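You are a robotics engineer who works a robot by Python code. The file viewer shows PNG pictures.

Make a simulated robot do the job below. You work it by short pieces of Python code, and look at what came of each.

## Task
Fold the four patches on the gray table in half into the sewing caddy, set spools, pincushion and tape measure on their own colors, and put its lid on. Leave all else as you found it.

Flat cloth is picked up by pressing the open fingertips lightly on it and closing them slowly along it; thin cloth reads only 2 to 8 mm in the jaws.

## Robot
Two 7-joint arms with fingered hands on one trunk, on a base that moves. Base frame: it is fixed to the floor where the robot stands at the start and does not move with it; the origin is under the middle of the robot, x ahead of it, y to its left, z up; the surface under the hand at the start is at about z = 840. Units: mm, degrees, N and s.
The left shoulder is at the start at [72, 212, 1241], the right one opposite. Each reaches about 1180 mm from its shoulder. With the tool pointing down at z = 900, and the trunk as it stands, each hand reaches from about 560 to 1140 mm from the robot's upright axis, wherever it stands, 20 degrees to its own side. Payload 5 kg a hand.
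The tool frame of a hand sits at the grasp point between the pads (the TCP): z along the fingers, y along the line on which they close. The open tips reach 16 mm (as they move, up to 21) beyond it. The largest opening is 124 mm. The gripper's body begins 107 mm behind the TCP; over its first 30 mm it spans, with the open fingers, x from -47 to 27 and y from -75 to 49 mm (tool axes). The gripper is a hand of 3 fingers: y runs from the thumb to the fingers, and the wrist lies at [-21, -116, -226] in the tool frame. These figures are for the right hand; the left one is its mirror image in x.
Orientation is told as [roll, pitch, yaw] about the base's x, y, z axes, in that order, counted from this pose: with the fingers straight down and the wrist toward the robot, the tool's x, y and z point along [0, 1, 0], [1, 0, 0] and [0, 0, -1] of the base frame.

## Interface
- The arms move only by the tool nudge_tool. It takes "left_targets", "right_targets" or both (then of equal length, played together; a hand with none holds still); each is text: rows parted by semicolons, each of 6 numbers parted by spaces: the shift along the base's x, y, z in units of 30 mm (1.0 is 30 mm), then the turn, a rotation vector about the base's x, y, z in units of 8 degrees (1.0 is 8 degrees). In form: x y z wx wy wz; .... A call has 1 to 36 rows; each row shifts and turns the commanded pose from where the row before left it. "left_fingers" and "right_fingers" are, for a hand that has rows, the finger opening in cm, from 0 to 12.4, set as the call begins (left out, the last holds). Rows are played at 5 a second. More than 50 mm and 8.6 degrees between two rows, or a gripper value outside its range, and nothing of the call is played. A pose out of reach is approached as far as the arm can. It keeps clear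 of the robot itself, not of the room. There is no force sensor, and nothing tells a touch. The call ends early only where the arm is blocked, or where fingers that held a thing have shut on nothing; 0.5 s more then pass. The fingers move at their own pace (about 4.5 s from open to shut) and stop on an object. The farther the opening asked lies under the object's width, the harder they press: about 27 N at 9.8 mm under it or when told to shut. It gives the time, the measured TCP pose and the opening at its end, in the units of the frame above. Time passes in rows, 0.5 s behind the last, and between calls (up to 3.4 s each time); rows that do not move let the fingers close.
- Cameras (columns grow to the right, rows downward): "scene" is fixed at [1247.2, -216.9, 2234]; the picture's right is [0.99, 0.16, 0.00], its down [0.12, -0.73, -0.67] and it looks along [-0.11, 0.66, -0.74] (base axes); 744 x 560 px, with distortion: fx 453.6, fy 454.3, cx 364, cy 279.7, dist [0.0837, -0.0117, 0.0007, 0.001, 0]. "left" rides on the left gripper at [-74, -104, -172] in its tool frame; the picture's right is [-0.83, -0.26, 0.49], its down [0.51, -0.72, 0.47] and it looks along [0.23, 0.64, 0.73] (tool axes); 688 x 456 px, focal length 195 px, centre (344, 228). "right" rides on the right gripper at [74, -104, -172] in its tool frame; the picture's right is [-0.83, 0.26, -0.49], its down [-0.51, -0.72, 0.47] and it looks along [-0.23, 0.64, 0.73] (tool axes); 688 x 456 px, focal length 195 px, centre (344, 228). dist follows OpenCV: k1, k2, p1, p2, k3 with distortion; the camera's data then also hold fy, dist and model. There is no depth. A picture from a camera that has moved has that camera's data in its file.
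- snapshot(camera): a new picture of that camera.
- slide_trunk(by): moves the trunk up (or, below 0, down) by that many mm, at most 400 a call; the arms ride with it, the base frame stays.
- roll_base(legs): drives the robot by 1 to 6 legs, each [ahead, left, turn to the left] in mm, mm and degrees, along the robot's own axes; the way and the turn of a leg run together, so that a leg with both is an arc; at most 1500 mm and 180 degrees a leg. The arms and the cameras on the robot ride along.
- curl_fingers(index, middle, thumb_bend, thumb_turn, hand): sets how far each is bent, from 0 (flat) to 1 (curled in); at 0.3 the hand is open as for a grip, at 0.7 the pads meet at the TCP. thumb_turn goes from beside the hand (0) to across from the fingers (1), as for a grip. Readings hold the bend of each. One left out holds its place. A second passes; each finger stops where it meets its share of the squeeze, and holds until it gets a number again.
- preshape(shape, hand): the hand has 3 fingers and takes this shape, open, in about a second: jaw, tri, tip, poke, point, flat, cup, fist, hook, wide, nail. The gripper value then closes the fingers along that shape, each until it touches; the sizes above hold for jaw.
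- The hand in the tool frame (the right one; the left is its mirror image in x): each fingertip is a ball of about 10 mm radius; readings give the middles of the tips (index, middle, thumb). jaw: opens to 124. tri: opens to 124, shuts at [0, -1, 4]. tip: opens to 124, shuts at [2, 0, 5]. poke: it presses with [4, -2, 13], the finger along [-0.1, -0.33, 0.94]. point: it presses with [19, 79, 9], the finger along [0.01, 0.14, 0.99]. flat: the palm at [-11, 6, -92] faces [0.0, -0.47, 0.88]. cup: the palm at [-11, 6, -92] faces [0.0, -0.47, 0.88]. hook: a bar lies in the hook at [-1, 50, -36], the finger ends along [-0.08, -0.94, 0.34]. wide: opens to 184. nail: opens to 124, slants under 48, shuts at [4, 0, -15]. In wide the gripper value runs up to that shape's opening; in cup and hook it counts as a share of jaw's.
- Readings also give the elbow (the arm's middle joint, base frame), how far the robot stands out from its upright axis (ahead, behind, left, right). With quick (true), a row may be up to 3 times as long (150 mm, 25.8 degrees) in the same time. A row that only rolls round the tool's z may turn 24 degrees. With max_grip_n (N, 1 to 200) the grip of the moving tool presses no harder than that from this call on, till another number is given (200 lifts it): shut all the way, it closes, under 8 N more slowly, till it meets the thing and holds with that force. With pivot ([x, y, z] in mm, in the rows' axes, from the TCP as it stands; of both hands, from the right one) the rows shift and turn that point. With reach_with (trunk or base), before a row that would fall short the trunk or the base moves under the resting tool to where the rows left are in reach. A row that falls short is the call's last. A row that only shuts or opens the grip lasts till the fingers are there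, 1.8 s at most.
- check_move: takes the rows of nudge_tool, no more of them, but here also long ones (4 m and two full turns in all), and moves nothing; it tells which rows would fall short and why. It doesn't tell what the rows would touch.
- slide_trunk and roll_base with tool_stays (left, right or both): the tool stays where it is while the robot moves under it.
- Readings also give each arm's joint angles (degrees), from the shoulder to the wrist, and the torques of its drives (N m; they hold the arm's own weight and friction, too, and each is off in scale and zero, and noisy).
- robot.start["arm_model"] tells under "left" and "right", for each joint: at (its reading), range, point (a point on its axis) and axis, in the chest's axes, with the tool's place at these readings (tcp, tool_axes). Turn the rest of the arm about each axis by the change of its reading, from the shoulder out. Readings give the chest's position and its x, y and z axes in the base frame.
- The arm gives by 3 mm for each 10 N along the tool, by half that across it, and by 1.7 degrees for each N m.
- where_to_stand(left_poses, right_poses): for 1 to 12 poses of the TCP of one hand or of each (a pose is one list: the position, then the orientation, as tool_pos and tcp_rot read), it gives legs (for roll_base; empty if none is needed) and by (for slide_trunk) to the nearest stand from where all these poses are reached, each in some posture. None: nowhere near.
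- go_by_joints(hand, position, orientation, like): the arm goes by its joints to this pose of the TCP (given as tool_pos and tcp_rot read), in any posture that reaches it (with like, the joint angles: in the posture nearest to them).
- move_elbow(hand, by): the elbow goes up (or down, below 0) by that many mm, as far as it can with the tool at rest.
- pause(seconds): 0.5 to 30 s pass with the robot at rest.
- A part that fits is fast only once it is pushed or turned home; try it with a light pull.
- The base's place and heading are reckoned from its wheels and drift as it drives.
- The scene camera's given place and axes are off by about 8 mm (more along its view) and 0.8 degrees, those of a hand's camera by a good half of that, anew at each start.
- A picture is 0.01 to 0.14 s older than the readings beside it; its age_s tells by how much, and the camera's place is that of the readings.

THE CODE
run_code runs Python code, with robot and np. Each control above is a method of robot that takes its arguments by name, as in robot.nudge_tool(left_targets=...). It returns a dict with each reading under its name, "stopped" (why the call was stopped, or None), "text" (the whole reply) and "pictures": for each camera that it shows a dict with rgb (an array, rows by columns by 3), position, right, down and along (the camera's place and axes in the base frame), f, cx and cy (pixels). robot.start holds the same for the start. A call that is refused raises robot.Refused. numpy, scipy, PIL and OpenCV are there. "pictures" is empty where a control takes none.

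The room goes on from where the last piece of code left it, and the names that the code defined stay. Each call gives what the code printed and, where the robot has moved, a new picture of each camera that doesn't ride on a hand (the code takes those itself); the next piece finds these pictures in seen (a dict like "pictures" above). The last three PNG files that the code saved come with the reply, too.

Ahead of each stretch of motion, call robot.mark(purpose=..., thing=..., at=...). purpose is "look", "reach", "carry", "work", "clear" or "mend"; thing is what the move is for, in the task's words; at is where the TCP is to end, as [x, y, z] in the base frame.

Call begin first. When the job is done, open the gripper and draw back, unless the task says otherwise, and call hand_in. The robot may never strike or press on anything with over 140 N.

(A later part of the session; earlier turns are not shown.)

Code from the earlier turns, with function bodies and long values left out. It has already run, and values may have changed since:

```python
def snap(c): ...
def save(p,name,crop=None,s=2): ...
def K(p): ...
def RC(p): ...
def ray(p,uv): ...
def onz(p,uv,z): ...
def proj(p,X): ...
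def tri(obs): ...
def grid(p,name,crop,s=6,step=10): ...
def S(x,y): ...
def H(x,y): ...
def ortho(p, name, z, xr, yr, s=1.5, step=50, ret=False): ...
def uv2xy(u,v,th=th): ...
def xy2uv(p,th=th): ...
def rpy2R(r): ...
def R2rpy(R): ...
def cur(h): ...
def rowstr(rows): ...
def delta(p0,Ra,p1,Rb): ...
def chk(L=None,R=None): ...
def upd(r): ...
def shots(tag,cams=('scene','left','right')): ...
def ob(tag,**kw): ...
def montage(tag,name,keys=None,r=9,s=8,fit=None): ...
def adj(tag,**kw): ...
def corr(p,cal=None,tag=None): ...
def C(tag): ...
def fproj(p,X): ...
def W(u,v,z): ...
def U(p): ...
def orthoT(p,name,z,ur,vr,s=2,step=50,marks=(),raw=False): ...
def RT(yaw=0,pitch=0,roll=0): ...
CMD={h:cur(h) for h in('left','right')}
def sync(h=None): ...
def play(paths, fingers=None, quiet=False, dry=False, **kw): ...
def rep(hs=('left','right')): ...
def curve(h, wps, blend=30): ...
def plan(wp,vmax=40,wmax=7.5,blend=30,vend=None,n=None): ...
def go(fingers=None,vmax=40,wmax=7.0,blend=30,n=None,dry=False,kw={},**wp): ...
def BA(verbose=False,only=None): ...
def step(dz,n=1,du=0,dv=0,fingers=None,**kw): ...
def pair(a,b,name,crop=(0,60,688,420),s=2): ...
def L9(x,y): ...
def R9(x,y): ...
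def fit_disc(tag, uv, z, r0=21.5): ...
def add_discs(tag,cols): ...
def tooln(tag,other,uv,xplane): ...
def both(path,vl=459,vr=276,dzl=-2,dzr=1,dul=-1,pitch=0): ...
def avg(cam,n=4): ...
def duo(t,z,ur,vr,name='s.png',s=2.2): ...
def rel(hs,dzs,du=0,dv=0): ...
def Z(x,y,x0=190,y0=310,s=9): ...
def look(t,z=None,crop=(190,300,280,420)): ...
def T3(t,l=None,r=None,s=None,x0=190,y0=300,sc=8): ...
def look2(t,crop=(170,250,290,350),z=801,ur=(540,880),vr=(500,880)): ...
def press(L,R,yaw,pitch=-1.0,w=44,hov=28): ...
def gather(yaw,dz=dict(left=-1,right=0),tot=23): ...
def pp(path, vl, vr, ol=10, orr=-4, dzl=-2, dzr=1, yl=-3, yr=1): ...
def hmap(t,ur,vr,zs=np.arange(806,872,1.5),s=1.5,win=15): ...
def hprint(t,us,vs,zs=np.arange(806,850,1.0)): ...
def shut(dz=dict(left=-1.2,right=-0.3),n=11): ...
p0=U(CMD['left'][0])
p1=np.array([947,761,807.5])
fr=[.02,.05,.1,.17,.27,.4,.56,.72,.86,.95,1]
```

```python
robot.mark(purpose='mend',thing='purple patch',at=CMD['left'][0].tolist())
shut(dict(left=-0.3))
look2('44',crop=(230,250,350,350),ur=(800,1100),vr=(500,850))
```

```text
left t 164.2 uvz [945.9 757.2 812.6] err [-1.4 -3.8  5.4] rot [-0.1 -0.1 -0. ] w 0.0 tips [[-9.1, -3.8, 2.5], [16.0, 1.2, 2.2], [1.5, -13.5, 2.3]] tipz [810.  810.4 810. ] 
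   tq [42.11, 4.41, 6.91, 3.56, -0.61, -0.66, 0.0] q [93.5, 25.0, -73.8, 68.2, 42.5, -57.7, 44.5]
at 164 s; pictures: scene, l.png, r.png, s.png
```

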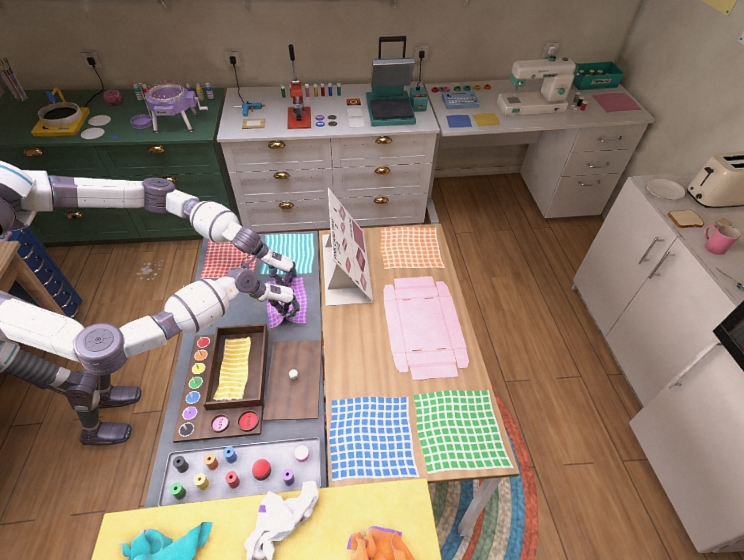

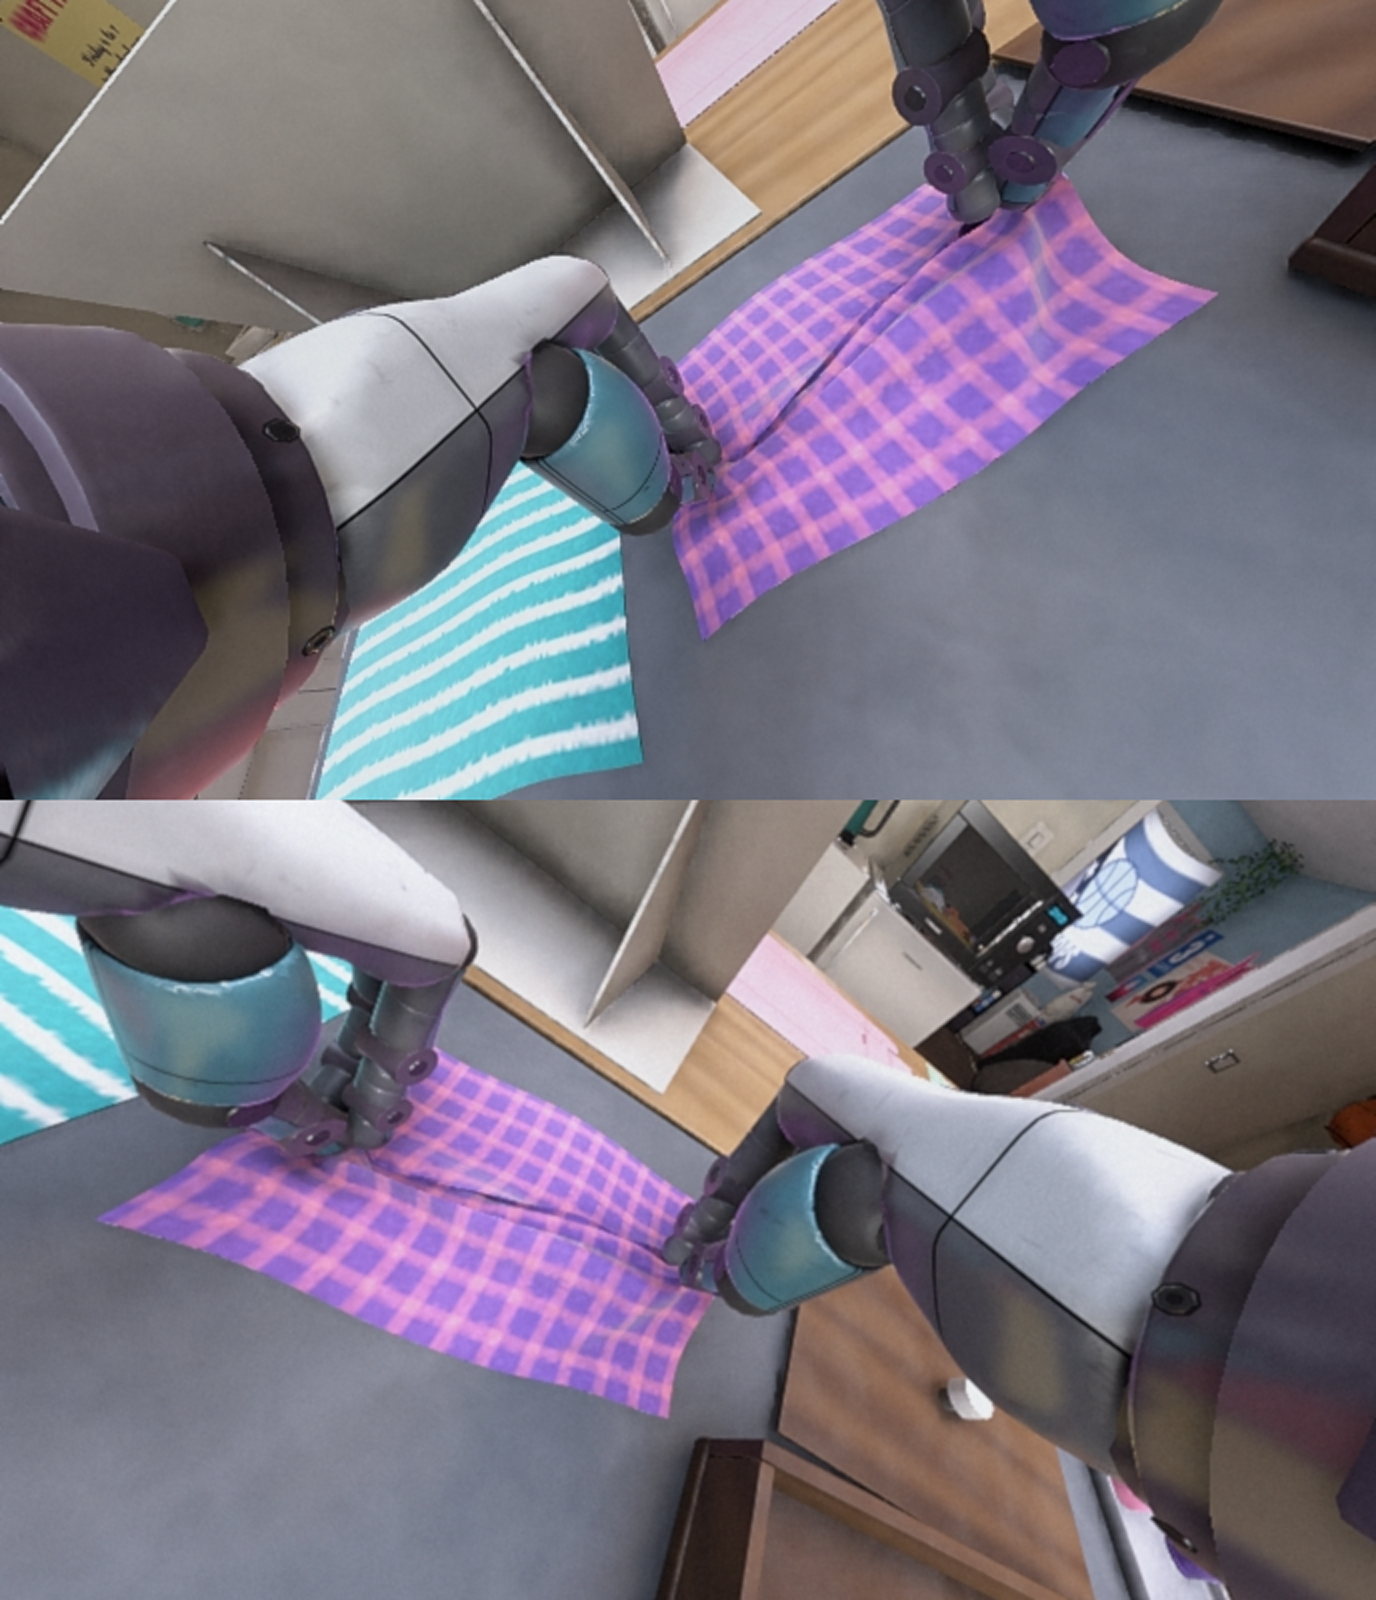

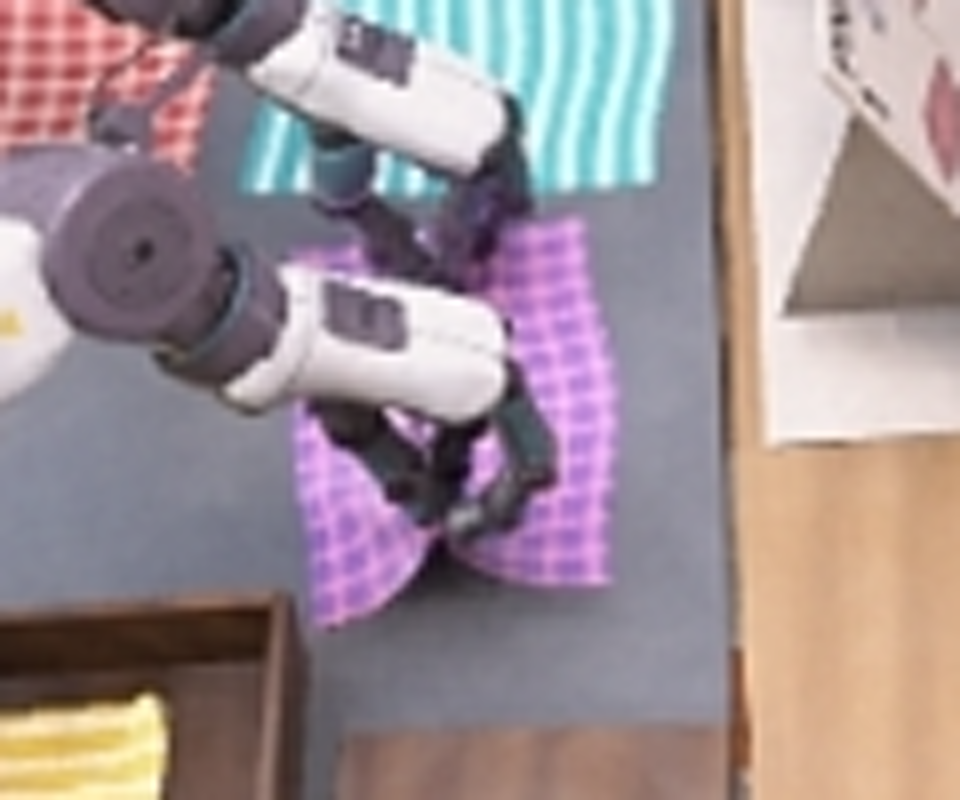

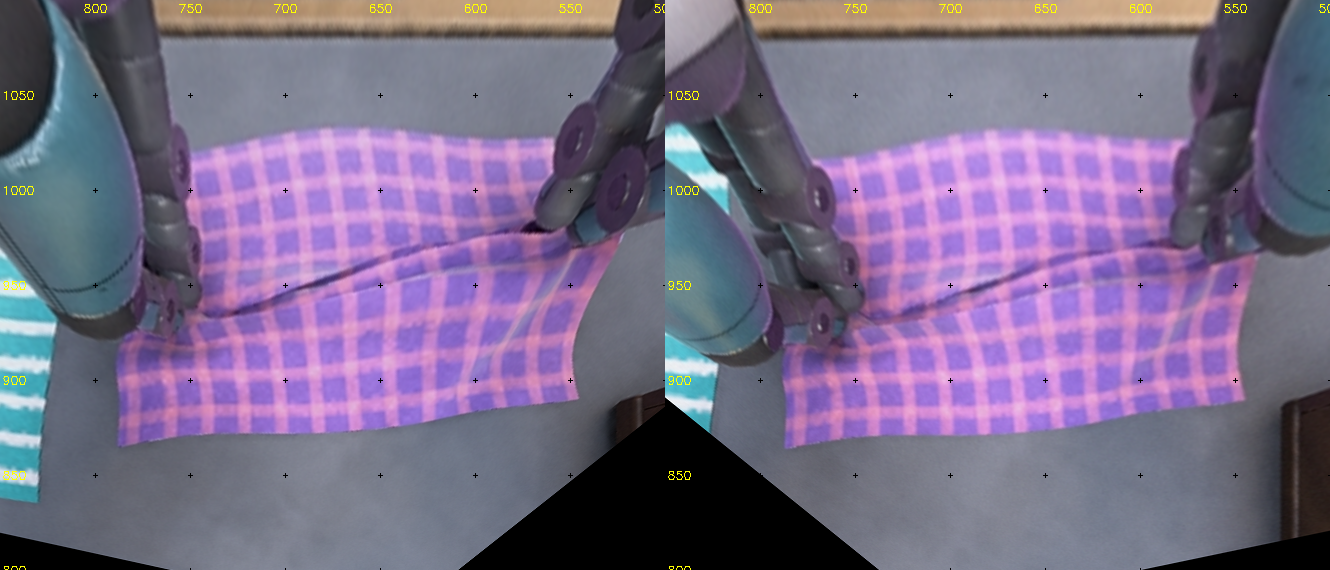

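```python
robot.mark(purpose='carry',thing='purple patch',at=W(935,578,950).tolist())
go(left=[(W(952,763,850),RT(-3.5,-1)),(W(943,760,947),RT(-3,0))],right=[(W(953,583,868),RT(2,-1)),(W(934,578,950),RT(2,0))],vmax=17,blend=10)
look2('45',crop=(230,250,350,350),ur=(800,1100),vr=(500,850))
```

```text
left t 166.7 uvz [942.3 759.2 945.9] err [-0.7 -0.8 -1.1] rot [ 0.1 -0.1 -0.2] w 0.0 tips [[-9.3, -2.9, 3.0], [17.2, -1.2, 3.0], [1.3, -12.5, 2.0]] tipz [942.9 942.9 943.9] 
   tq [51.54, 0.64, 12.67, 6.93, -0.35, 0.39, 0.19] q [101.4, 27.1, -71.7, 74.0, 48.6, -68.5, 43.6]
right t 166.7 uvz [933.  576.2 948.5] err [-1.  -1.8 -1.5] rot [0.2 0.1 0.1] w 0.0 tips [[9.5, -0.1, 3.8], [-15.2, 11.7, 3.1], [-3.4, -5.2, 3.0]] tipz [944.7 945.3 945.5] 
   tq [48.76, -0.16, 17.25, 0.99, -0.83, 0.74, -0.01] q [106.6, 29.0, -81.0, 76.4, 52.8, -65.9, 50.4]
at 167 s; pictures: scene, l.png, r.png, s.png
```

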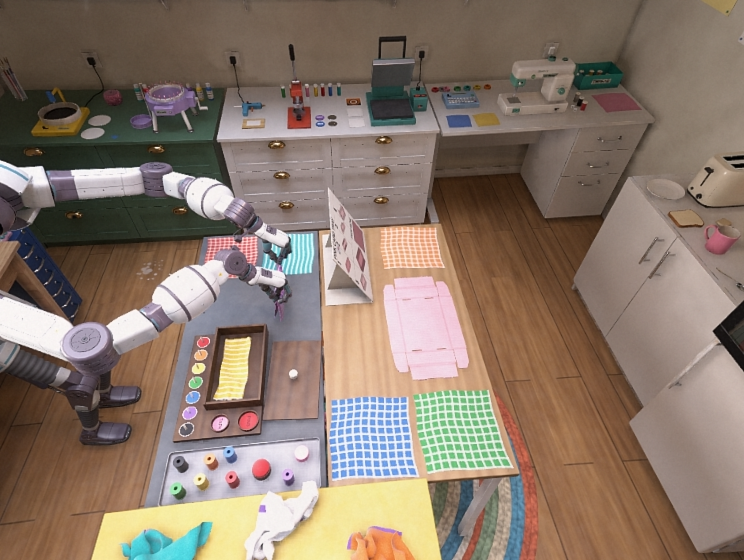

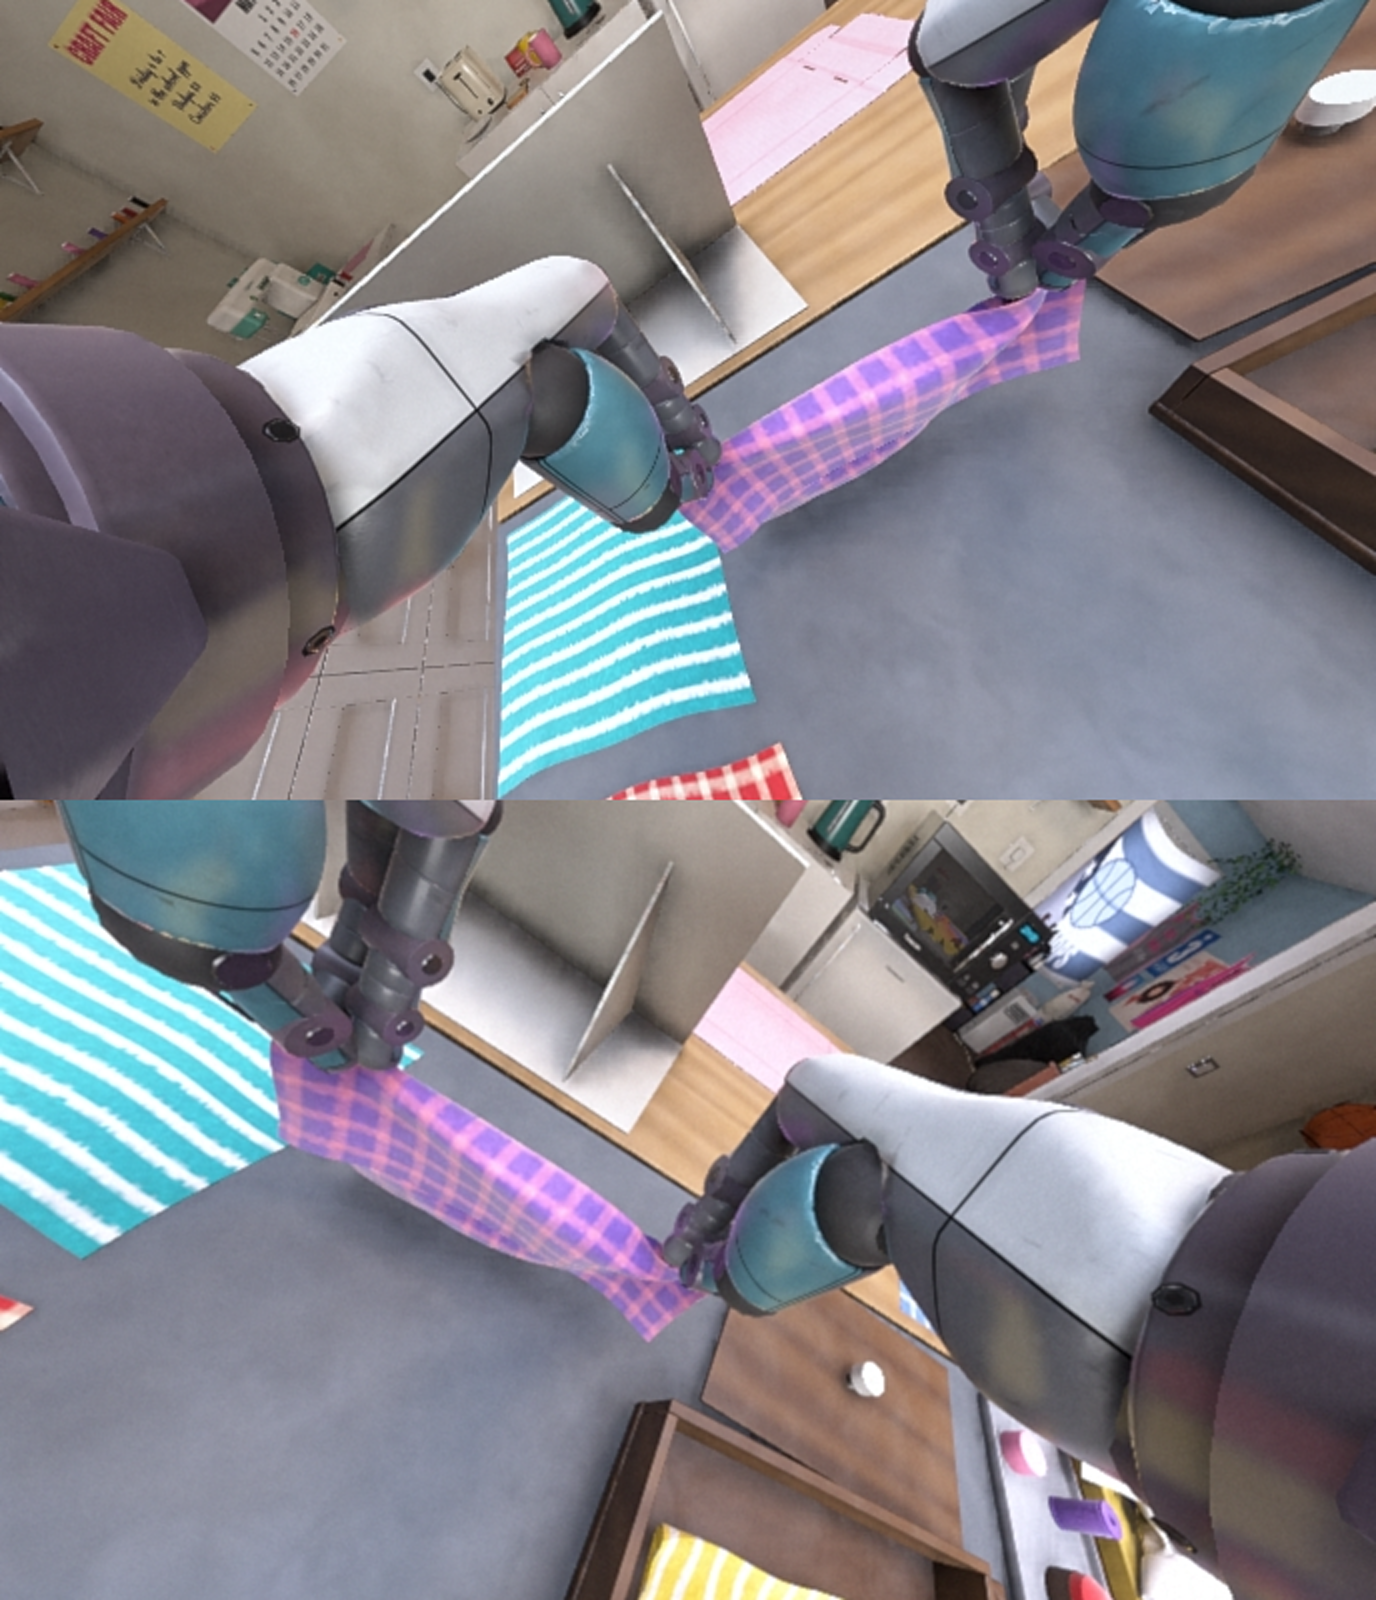

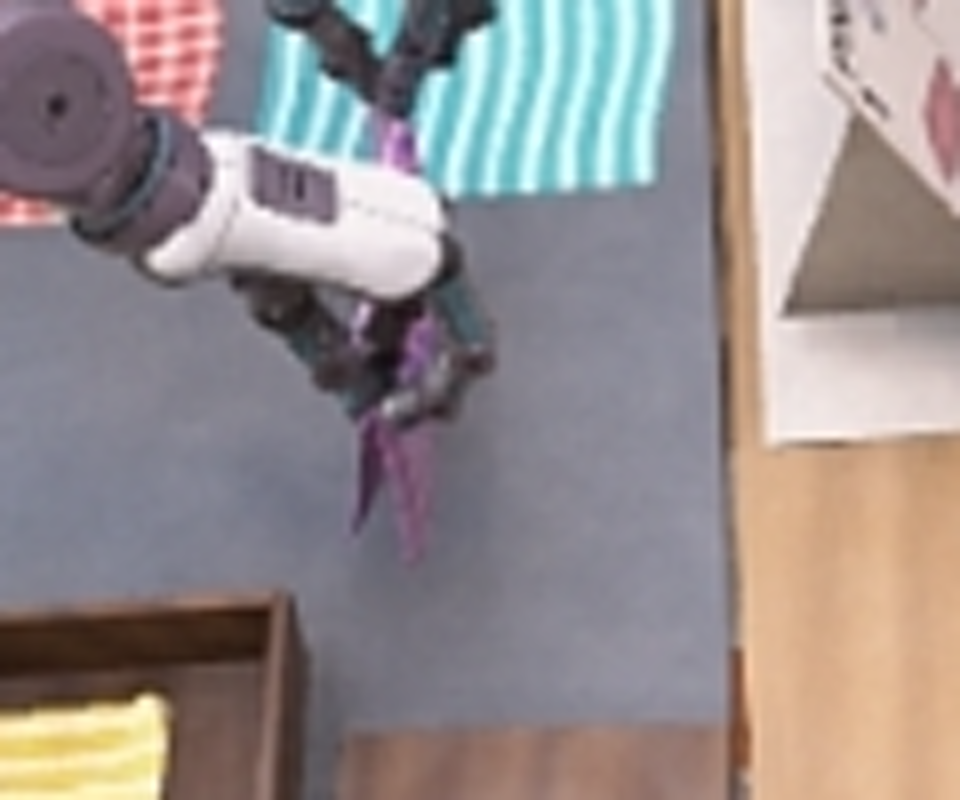

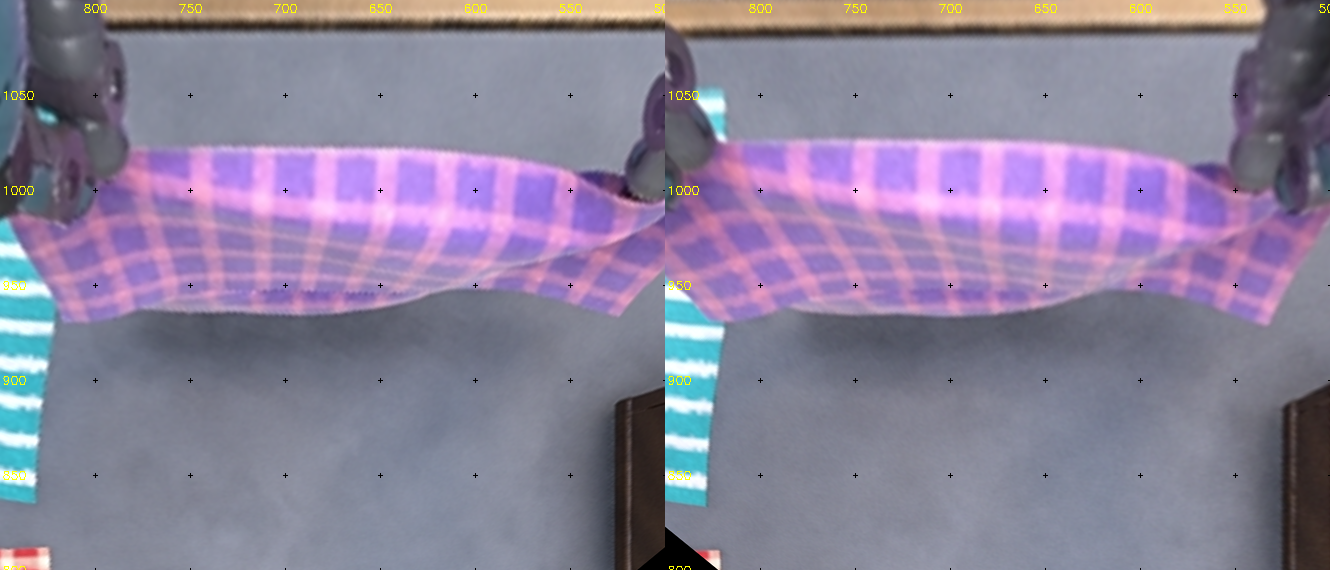

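```python
print('NR',T3('45',l=(1079,360),r=(649,1340),s=(355,536),x0=230,y0=250))
print('NR',T3('45',l=(1079,360),r=(649,1340)))
def sray(t,pt,vs,x0,y0,sc=8):
    o,v=ray(C(t+'s'),Z(*pt,x0,y0,sc));ou=U(o);vu=U(v)
    return [np.round(ou+(vv-ou[1])/vu[1]*vu,1).tolist() for vv in vs]
print(sray('45',(355,536),(545,555),230,250),sray('45',(415,563),(545,555),230,250))
al=avg('left',4);ar=avg('right',4)
save(al,'l.png',(320,160,560,330),6)
save(ar,'r.png',(130,150,370,320),6)
save(avg('scene',8),'s.png',(250,255,310,335),12)
```

```text
NR (array([915.1, 552.7, 854.6]), [[1.8, 0.6], [0.0, -1.8], [-0.1, 0.1]])
NR (array([919.1, 546.6, 841. ]), [[0.9, 1.1], [0.6, -1.0]])
[[917.4, 545.0, 865.2], [915.1, 555.0, 852.3]] [[942.0, 545.0, 841.1], [940.0, 555.0, 827.9]]
at 168 s; pictures: l.png, r.png, s.png
```

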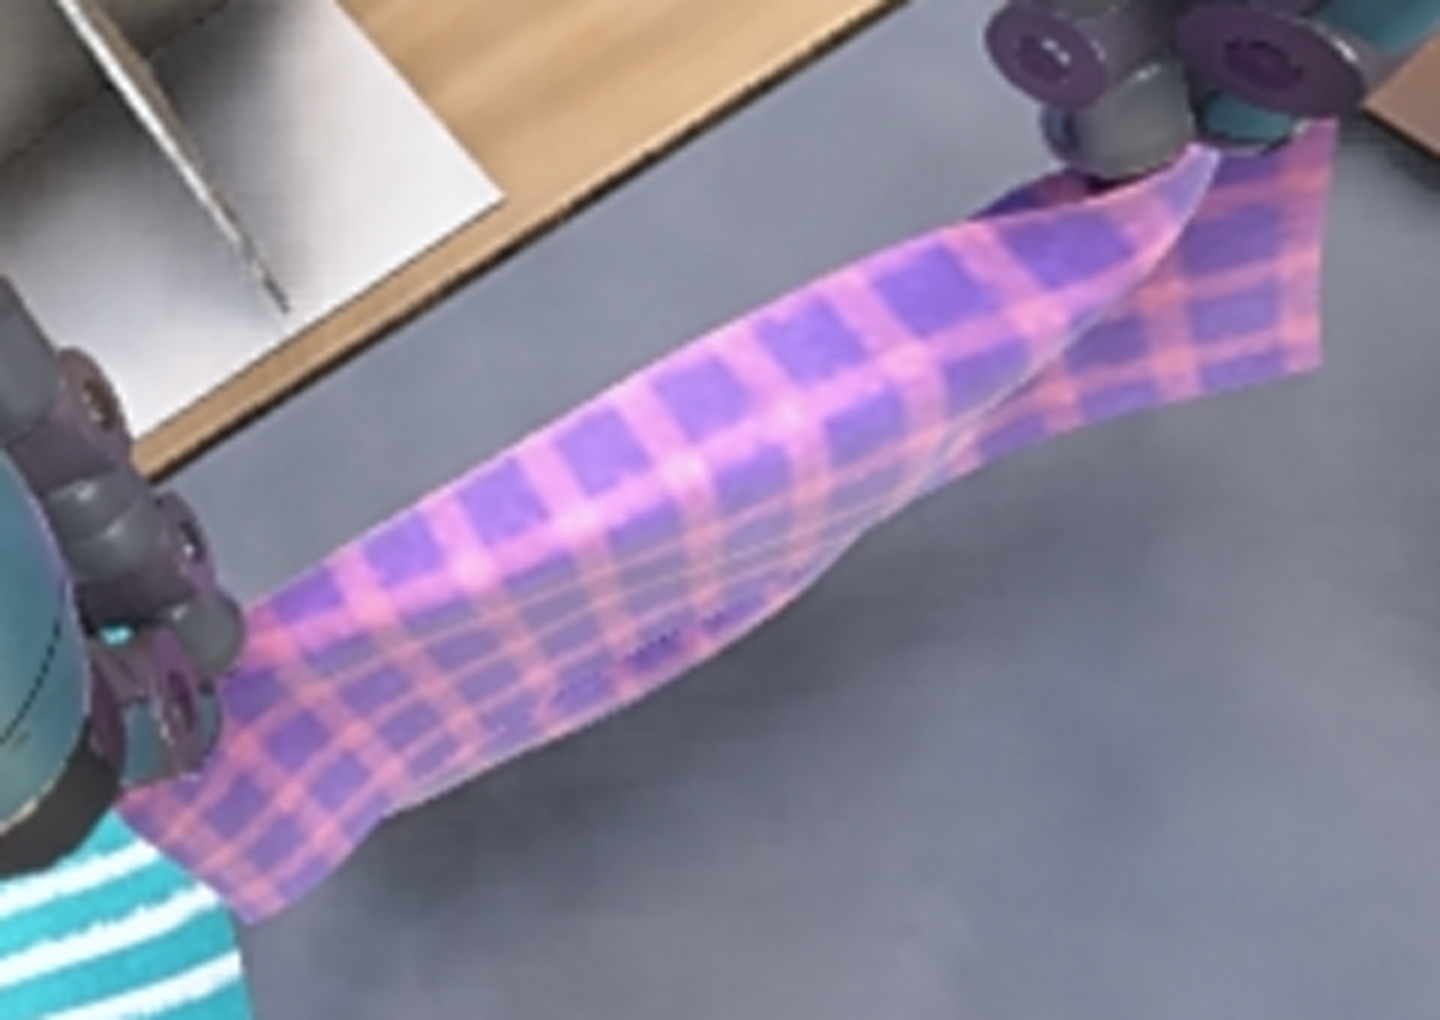

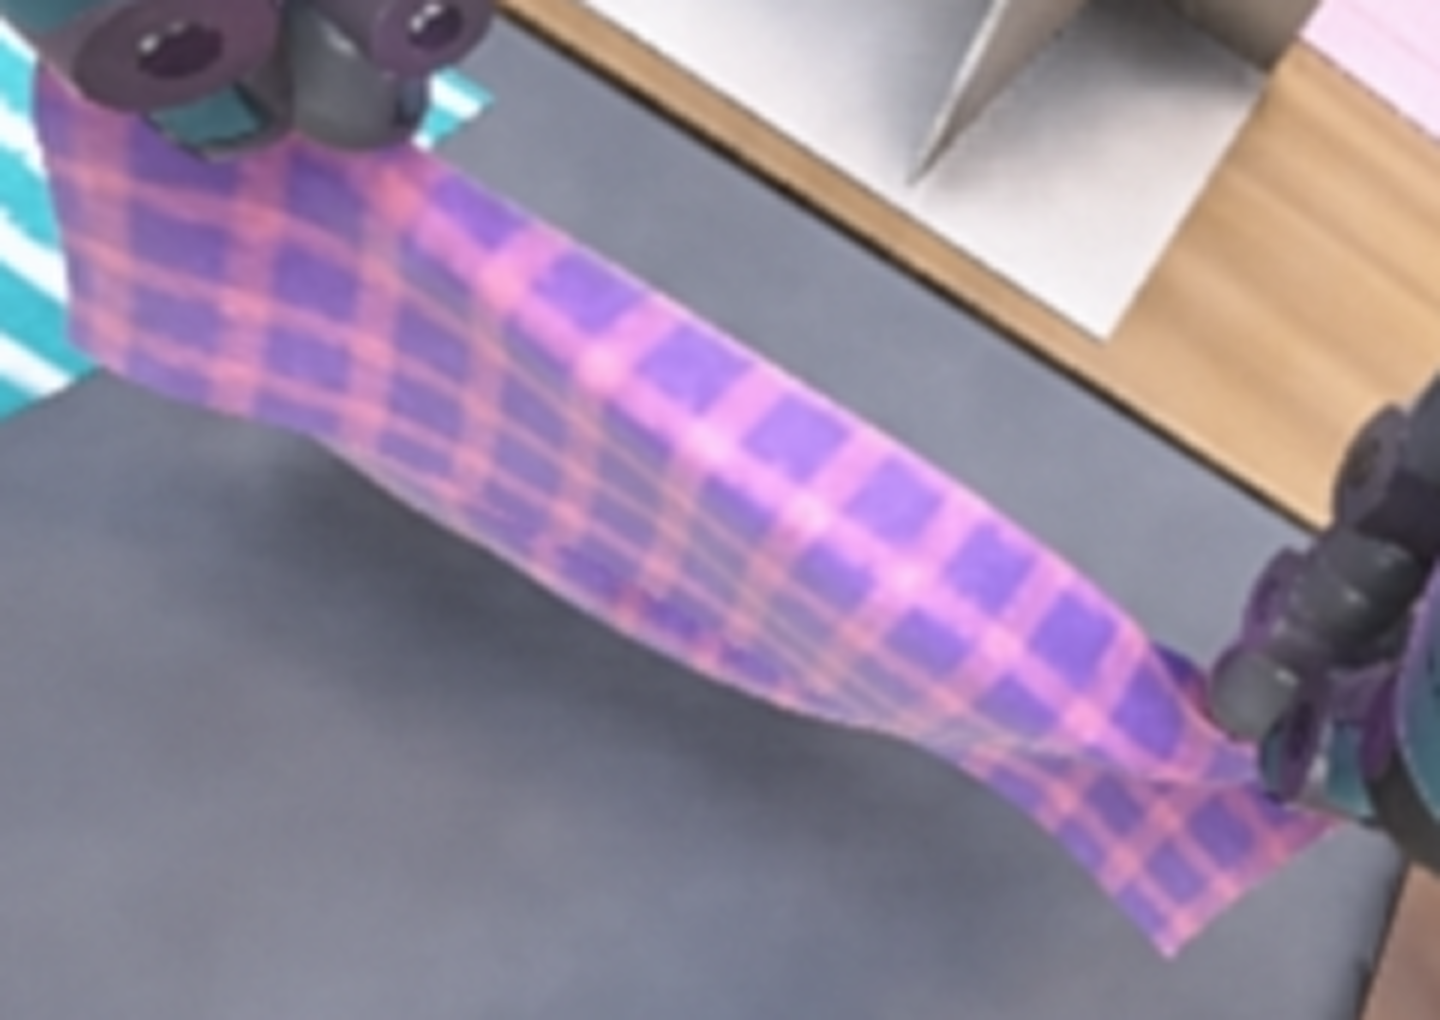

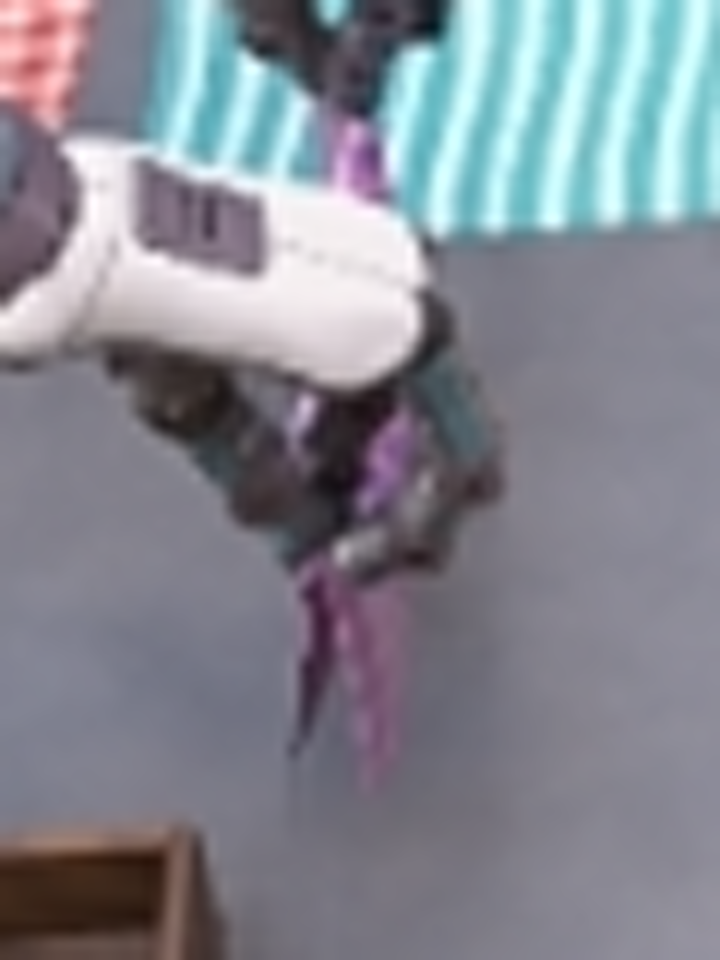

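```python
robot.mark(purpose='carry',thing='purple patch',at=W(742,281,958).tolist())
go(**pp([(905,992,270),(760,992,15),(741,978,0),(741,957,0)],463,281,ol=8,orr=1,yl=-3,yr=2),vmax=26,blend=25)
look('46')
```

```text
left t 171.6 uvz [747.7 462.5 954.6] err [-1.3 -0.5 -0.4] rot [ 0.2 -0.1 -0.2] w 0.0 tips [[-9.3, -2.9, 3.0], [17.2, -1.2, 3.0], [1.3, -12.5, 2.0]] tipz [951.6 951.7 952.6] 
   tq [46.15, -3.34, 12.92, 6.75, -0.94, -0.01, 0.04] q [101.1, 8.6, -78.0, 91.3, 38.3, -89.6, 73.2]
right t 171.6 uvz [740.5 278.8 956.3] err [-1.5 -2.2 -1.7] rot [0.3 0.1 0.1] w 0.0 tips [[9.5, -0.1, 3.8], [-15.2, 11.7, 3.1], [-3.4, -5.2, 3.0]] tipz [952.5 953.1 953.3] 
   tq [30.94, 6.33, 18.17, 0.32, -0.68, 0.86, -0.03] q [102.2, 70.1, -79.2, 107.4, 60.7, -59.0, 42.1]
at 172 s; pictures: scene, l.png, r.png
```

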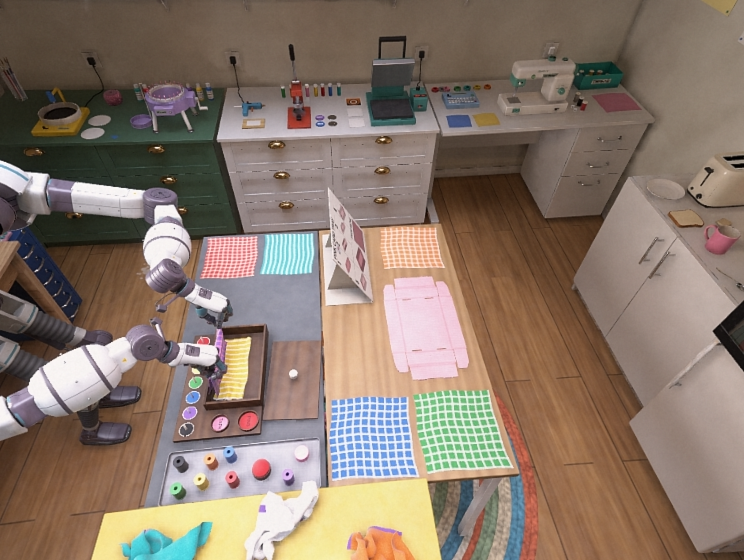

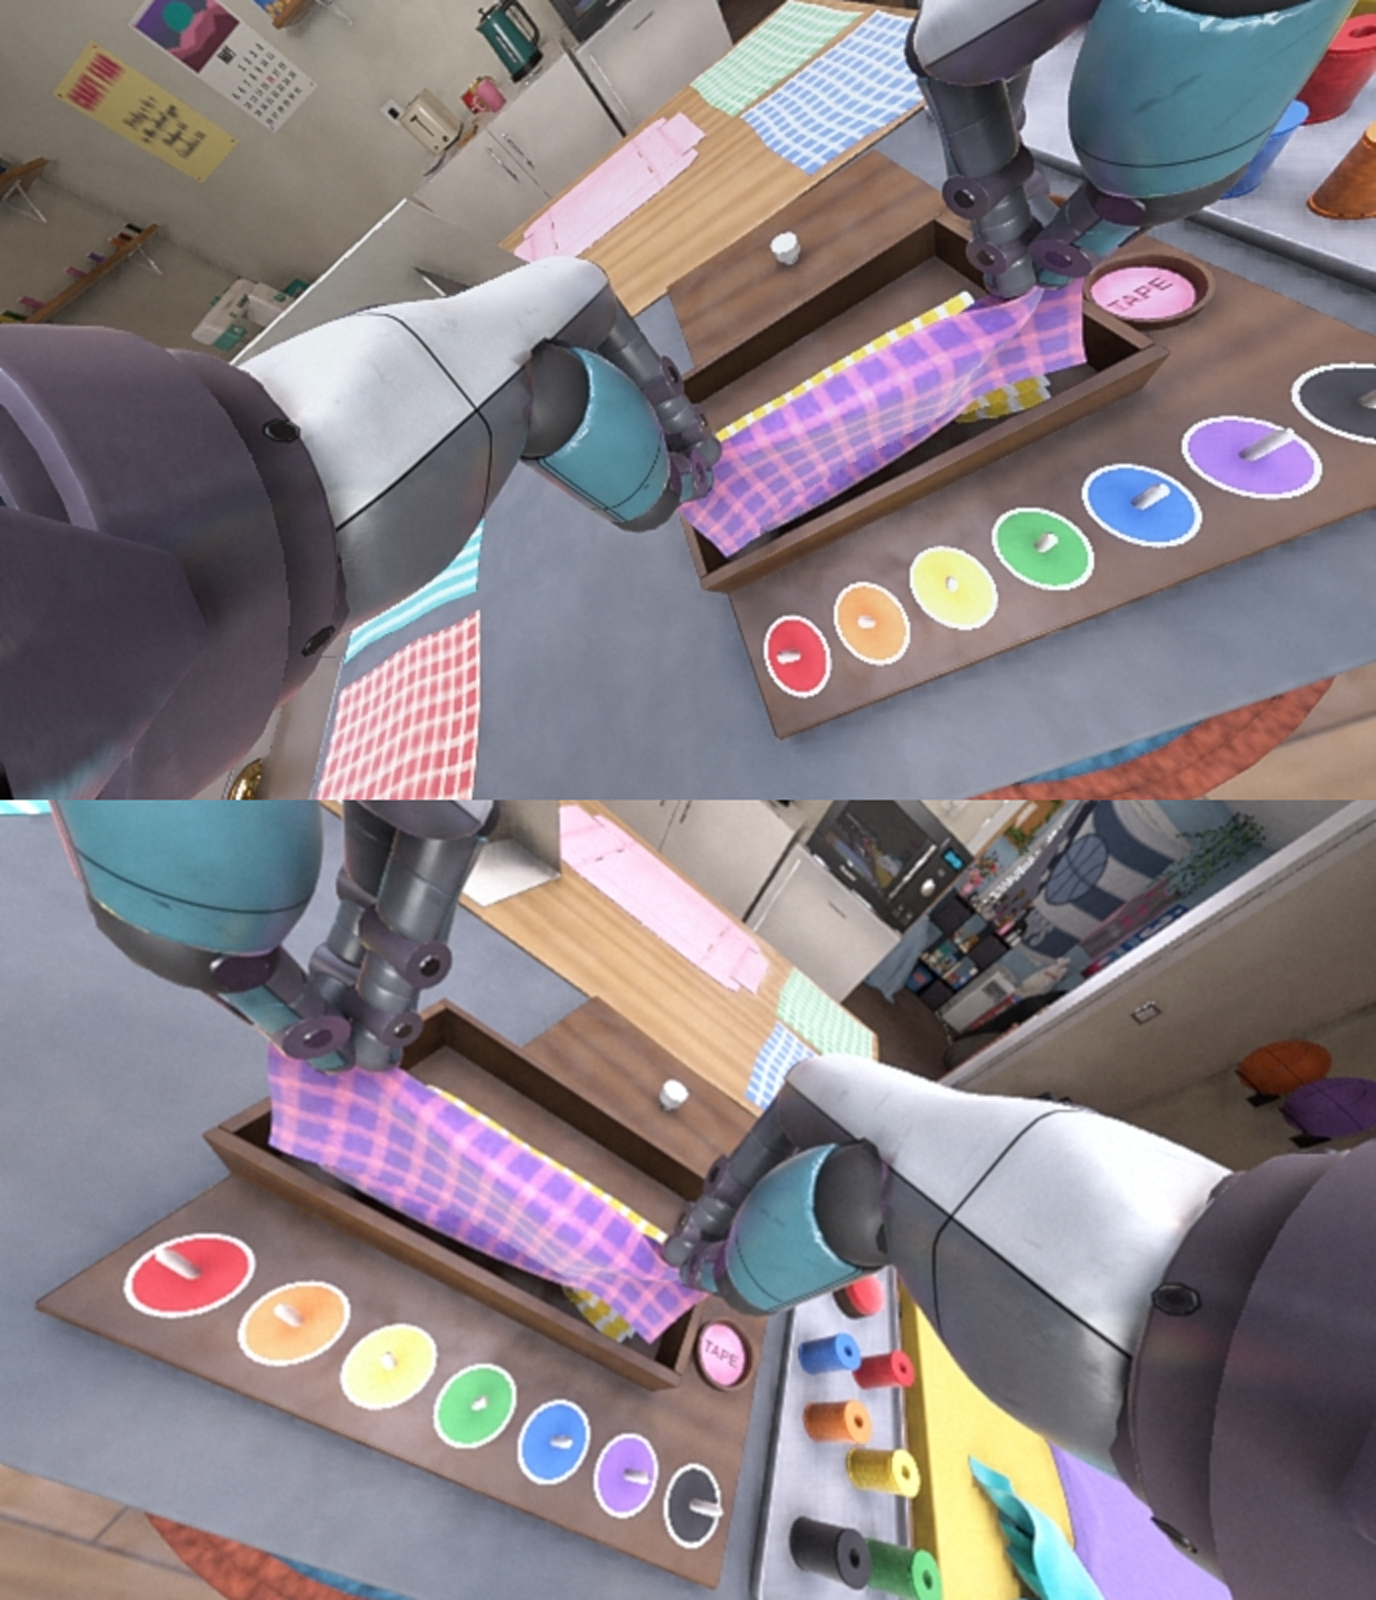

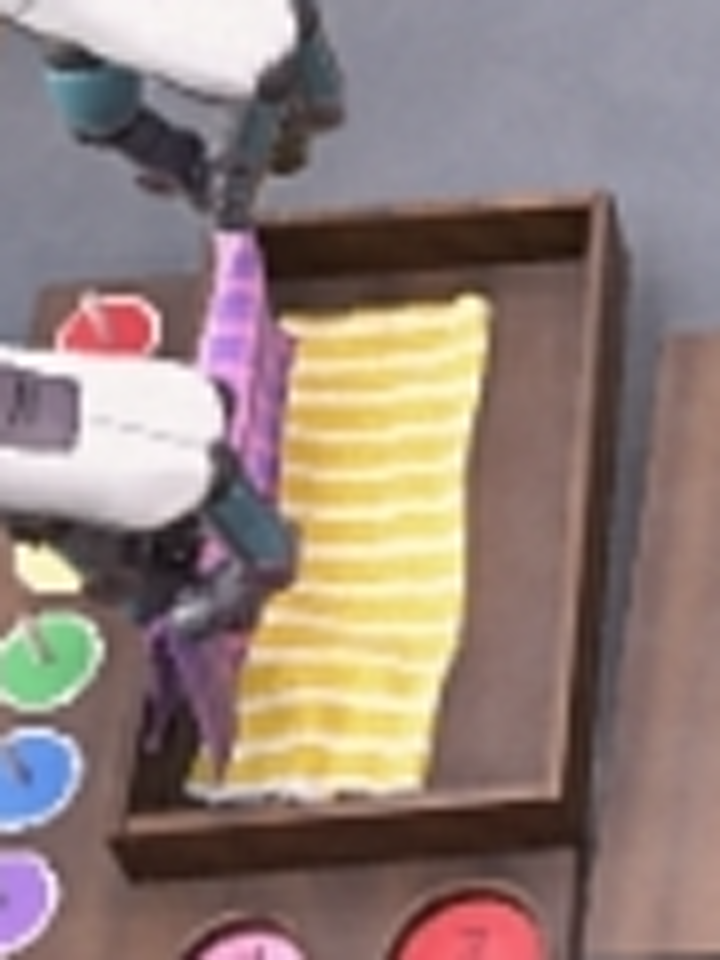

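```python
robot.mark(purpose='work',thing='purple patch',at=W(832,281,866).tolist())
go(**pp([(770,936,0),(800,908,0,1,-1),(821,882,0,2,-3),(832,865,0,2,-5)],463,281,ol=8,orr=1,yl=-3,yr=2),vmax=13,blend=10)
look('47')
```

```text
left t 174.7 uvz [839.1 462.2 861.8] err [-0.9 -0.8 -1.2] rot [ 0.1 -0.2  0.1] w 0.0 tips [[-9.3, -2.9, 3.0], [17.2, -1.2, 3.0], [1.3, -12.5, 2.0]] tipz [858.5 858.7 858.7] 
   tq [48.27, -4.47, 11.46, 7.9, -1.02, 0.03, 0.26] q [96.8, 5.6, -81.3, 75.9, 29.6, -74.7, 70.4]
right t 174.7 uvz [829.8 278.8 864.3] err [-1.2 -2.2 -1.7] rot [ 0.  -0.   0.2] w 0.0 tips [[9.5, -0.1, 3.8], [-15.2, 11.7, 3.1], [-3.4, -5.2, 3.0]] tipz [860.5 862.2 860.9] 
   tq [34.76, 7.45, 18.29, 1.12, -0.68, 1.08, 0.05] q [96.1, 61.1, -80.8, 93.0, 52.2, -46.8, 42.7]
at 175 s; pictures: scene, l.png, r.png
```

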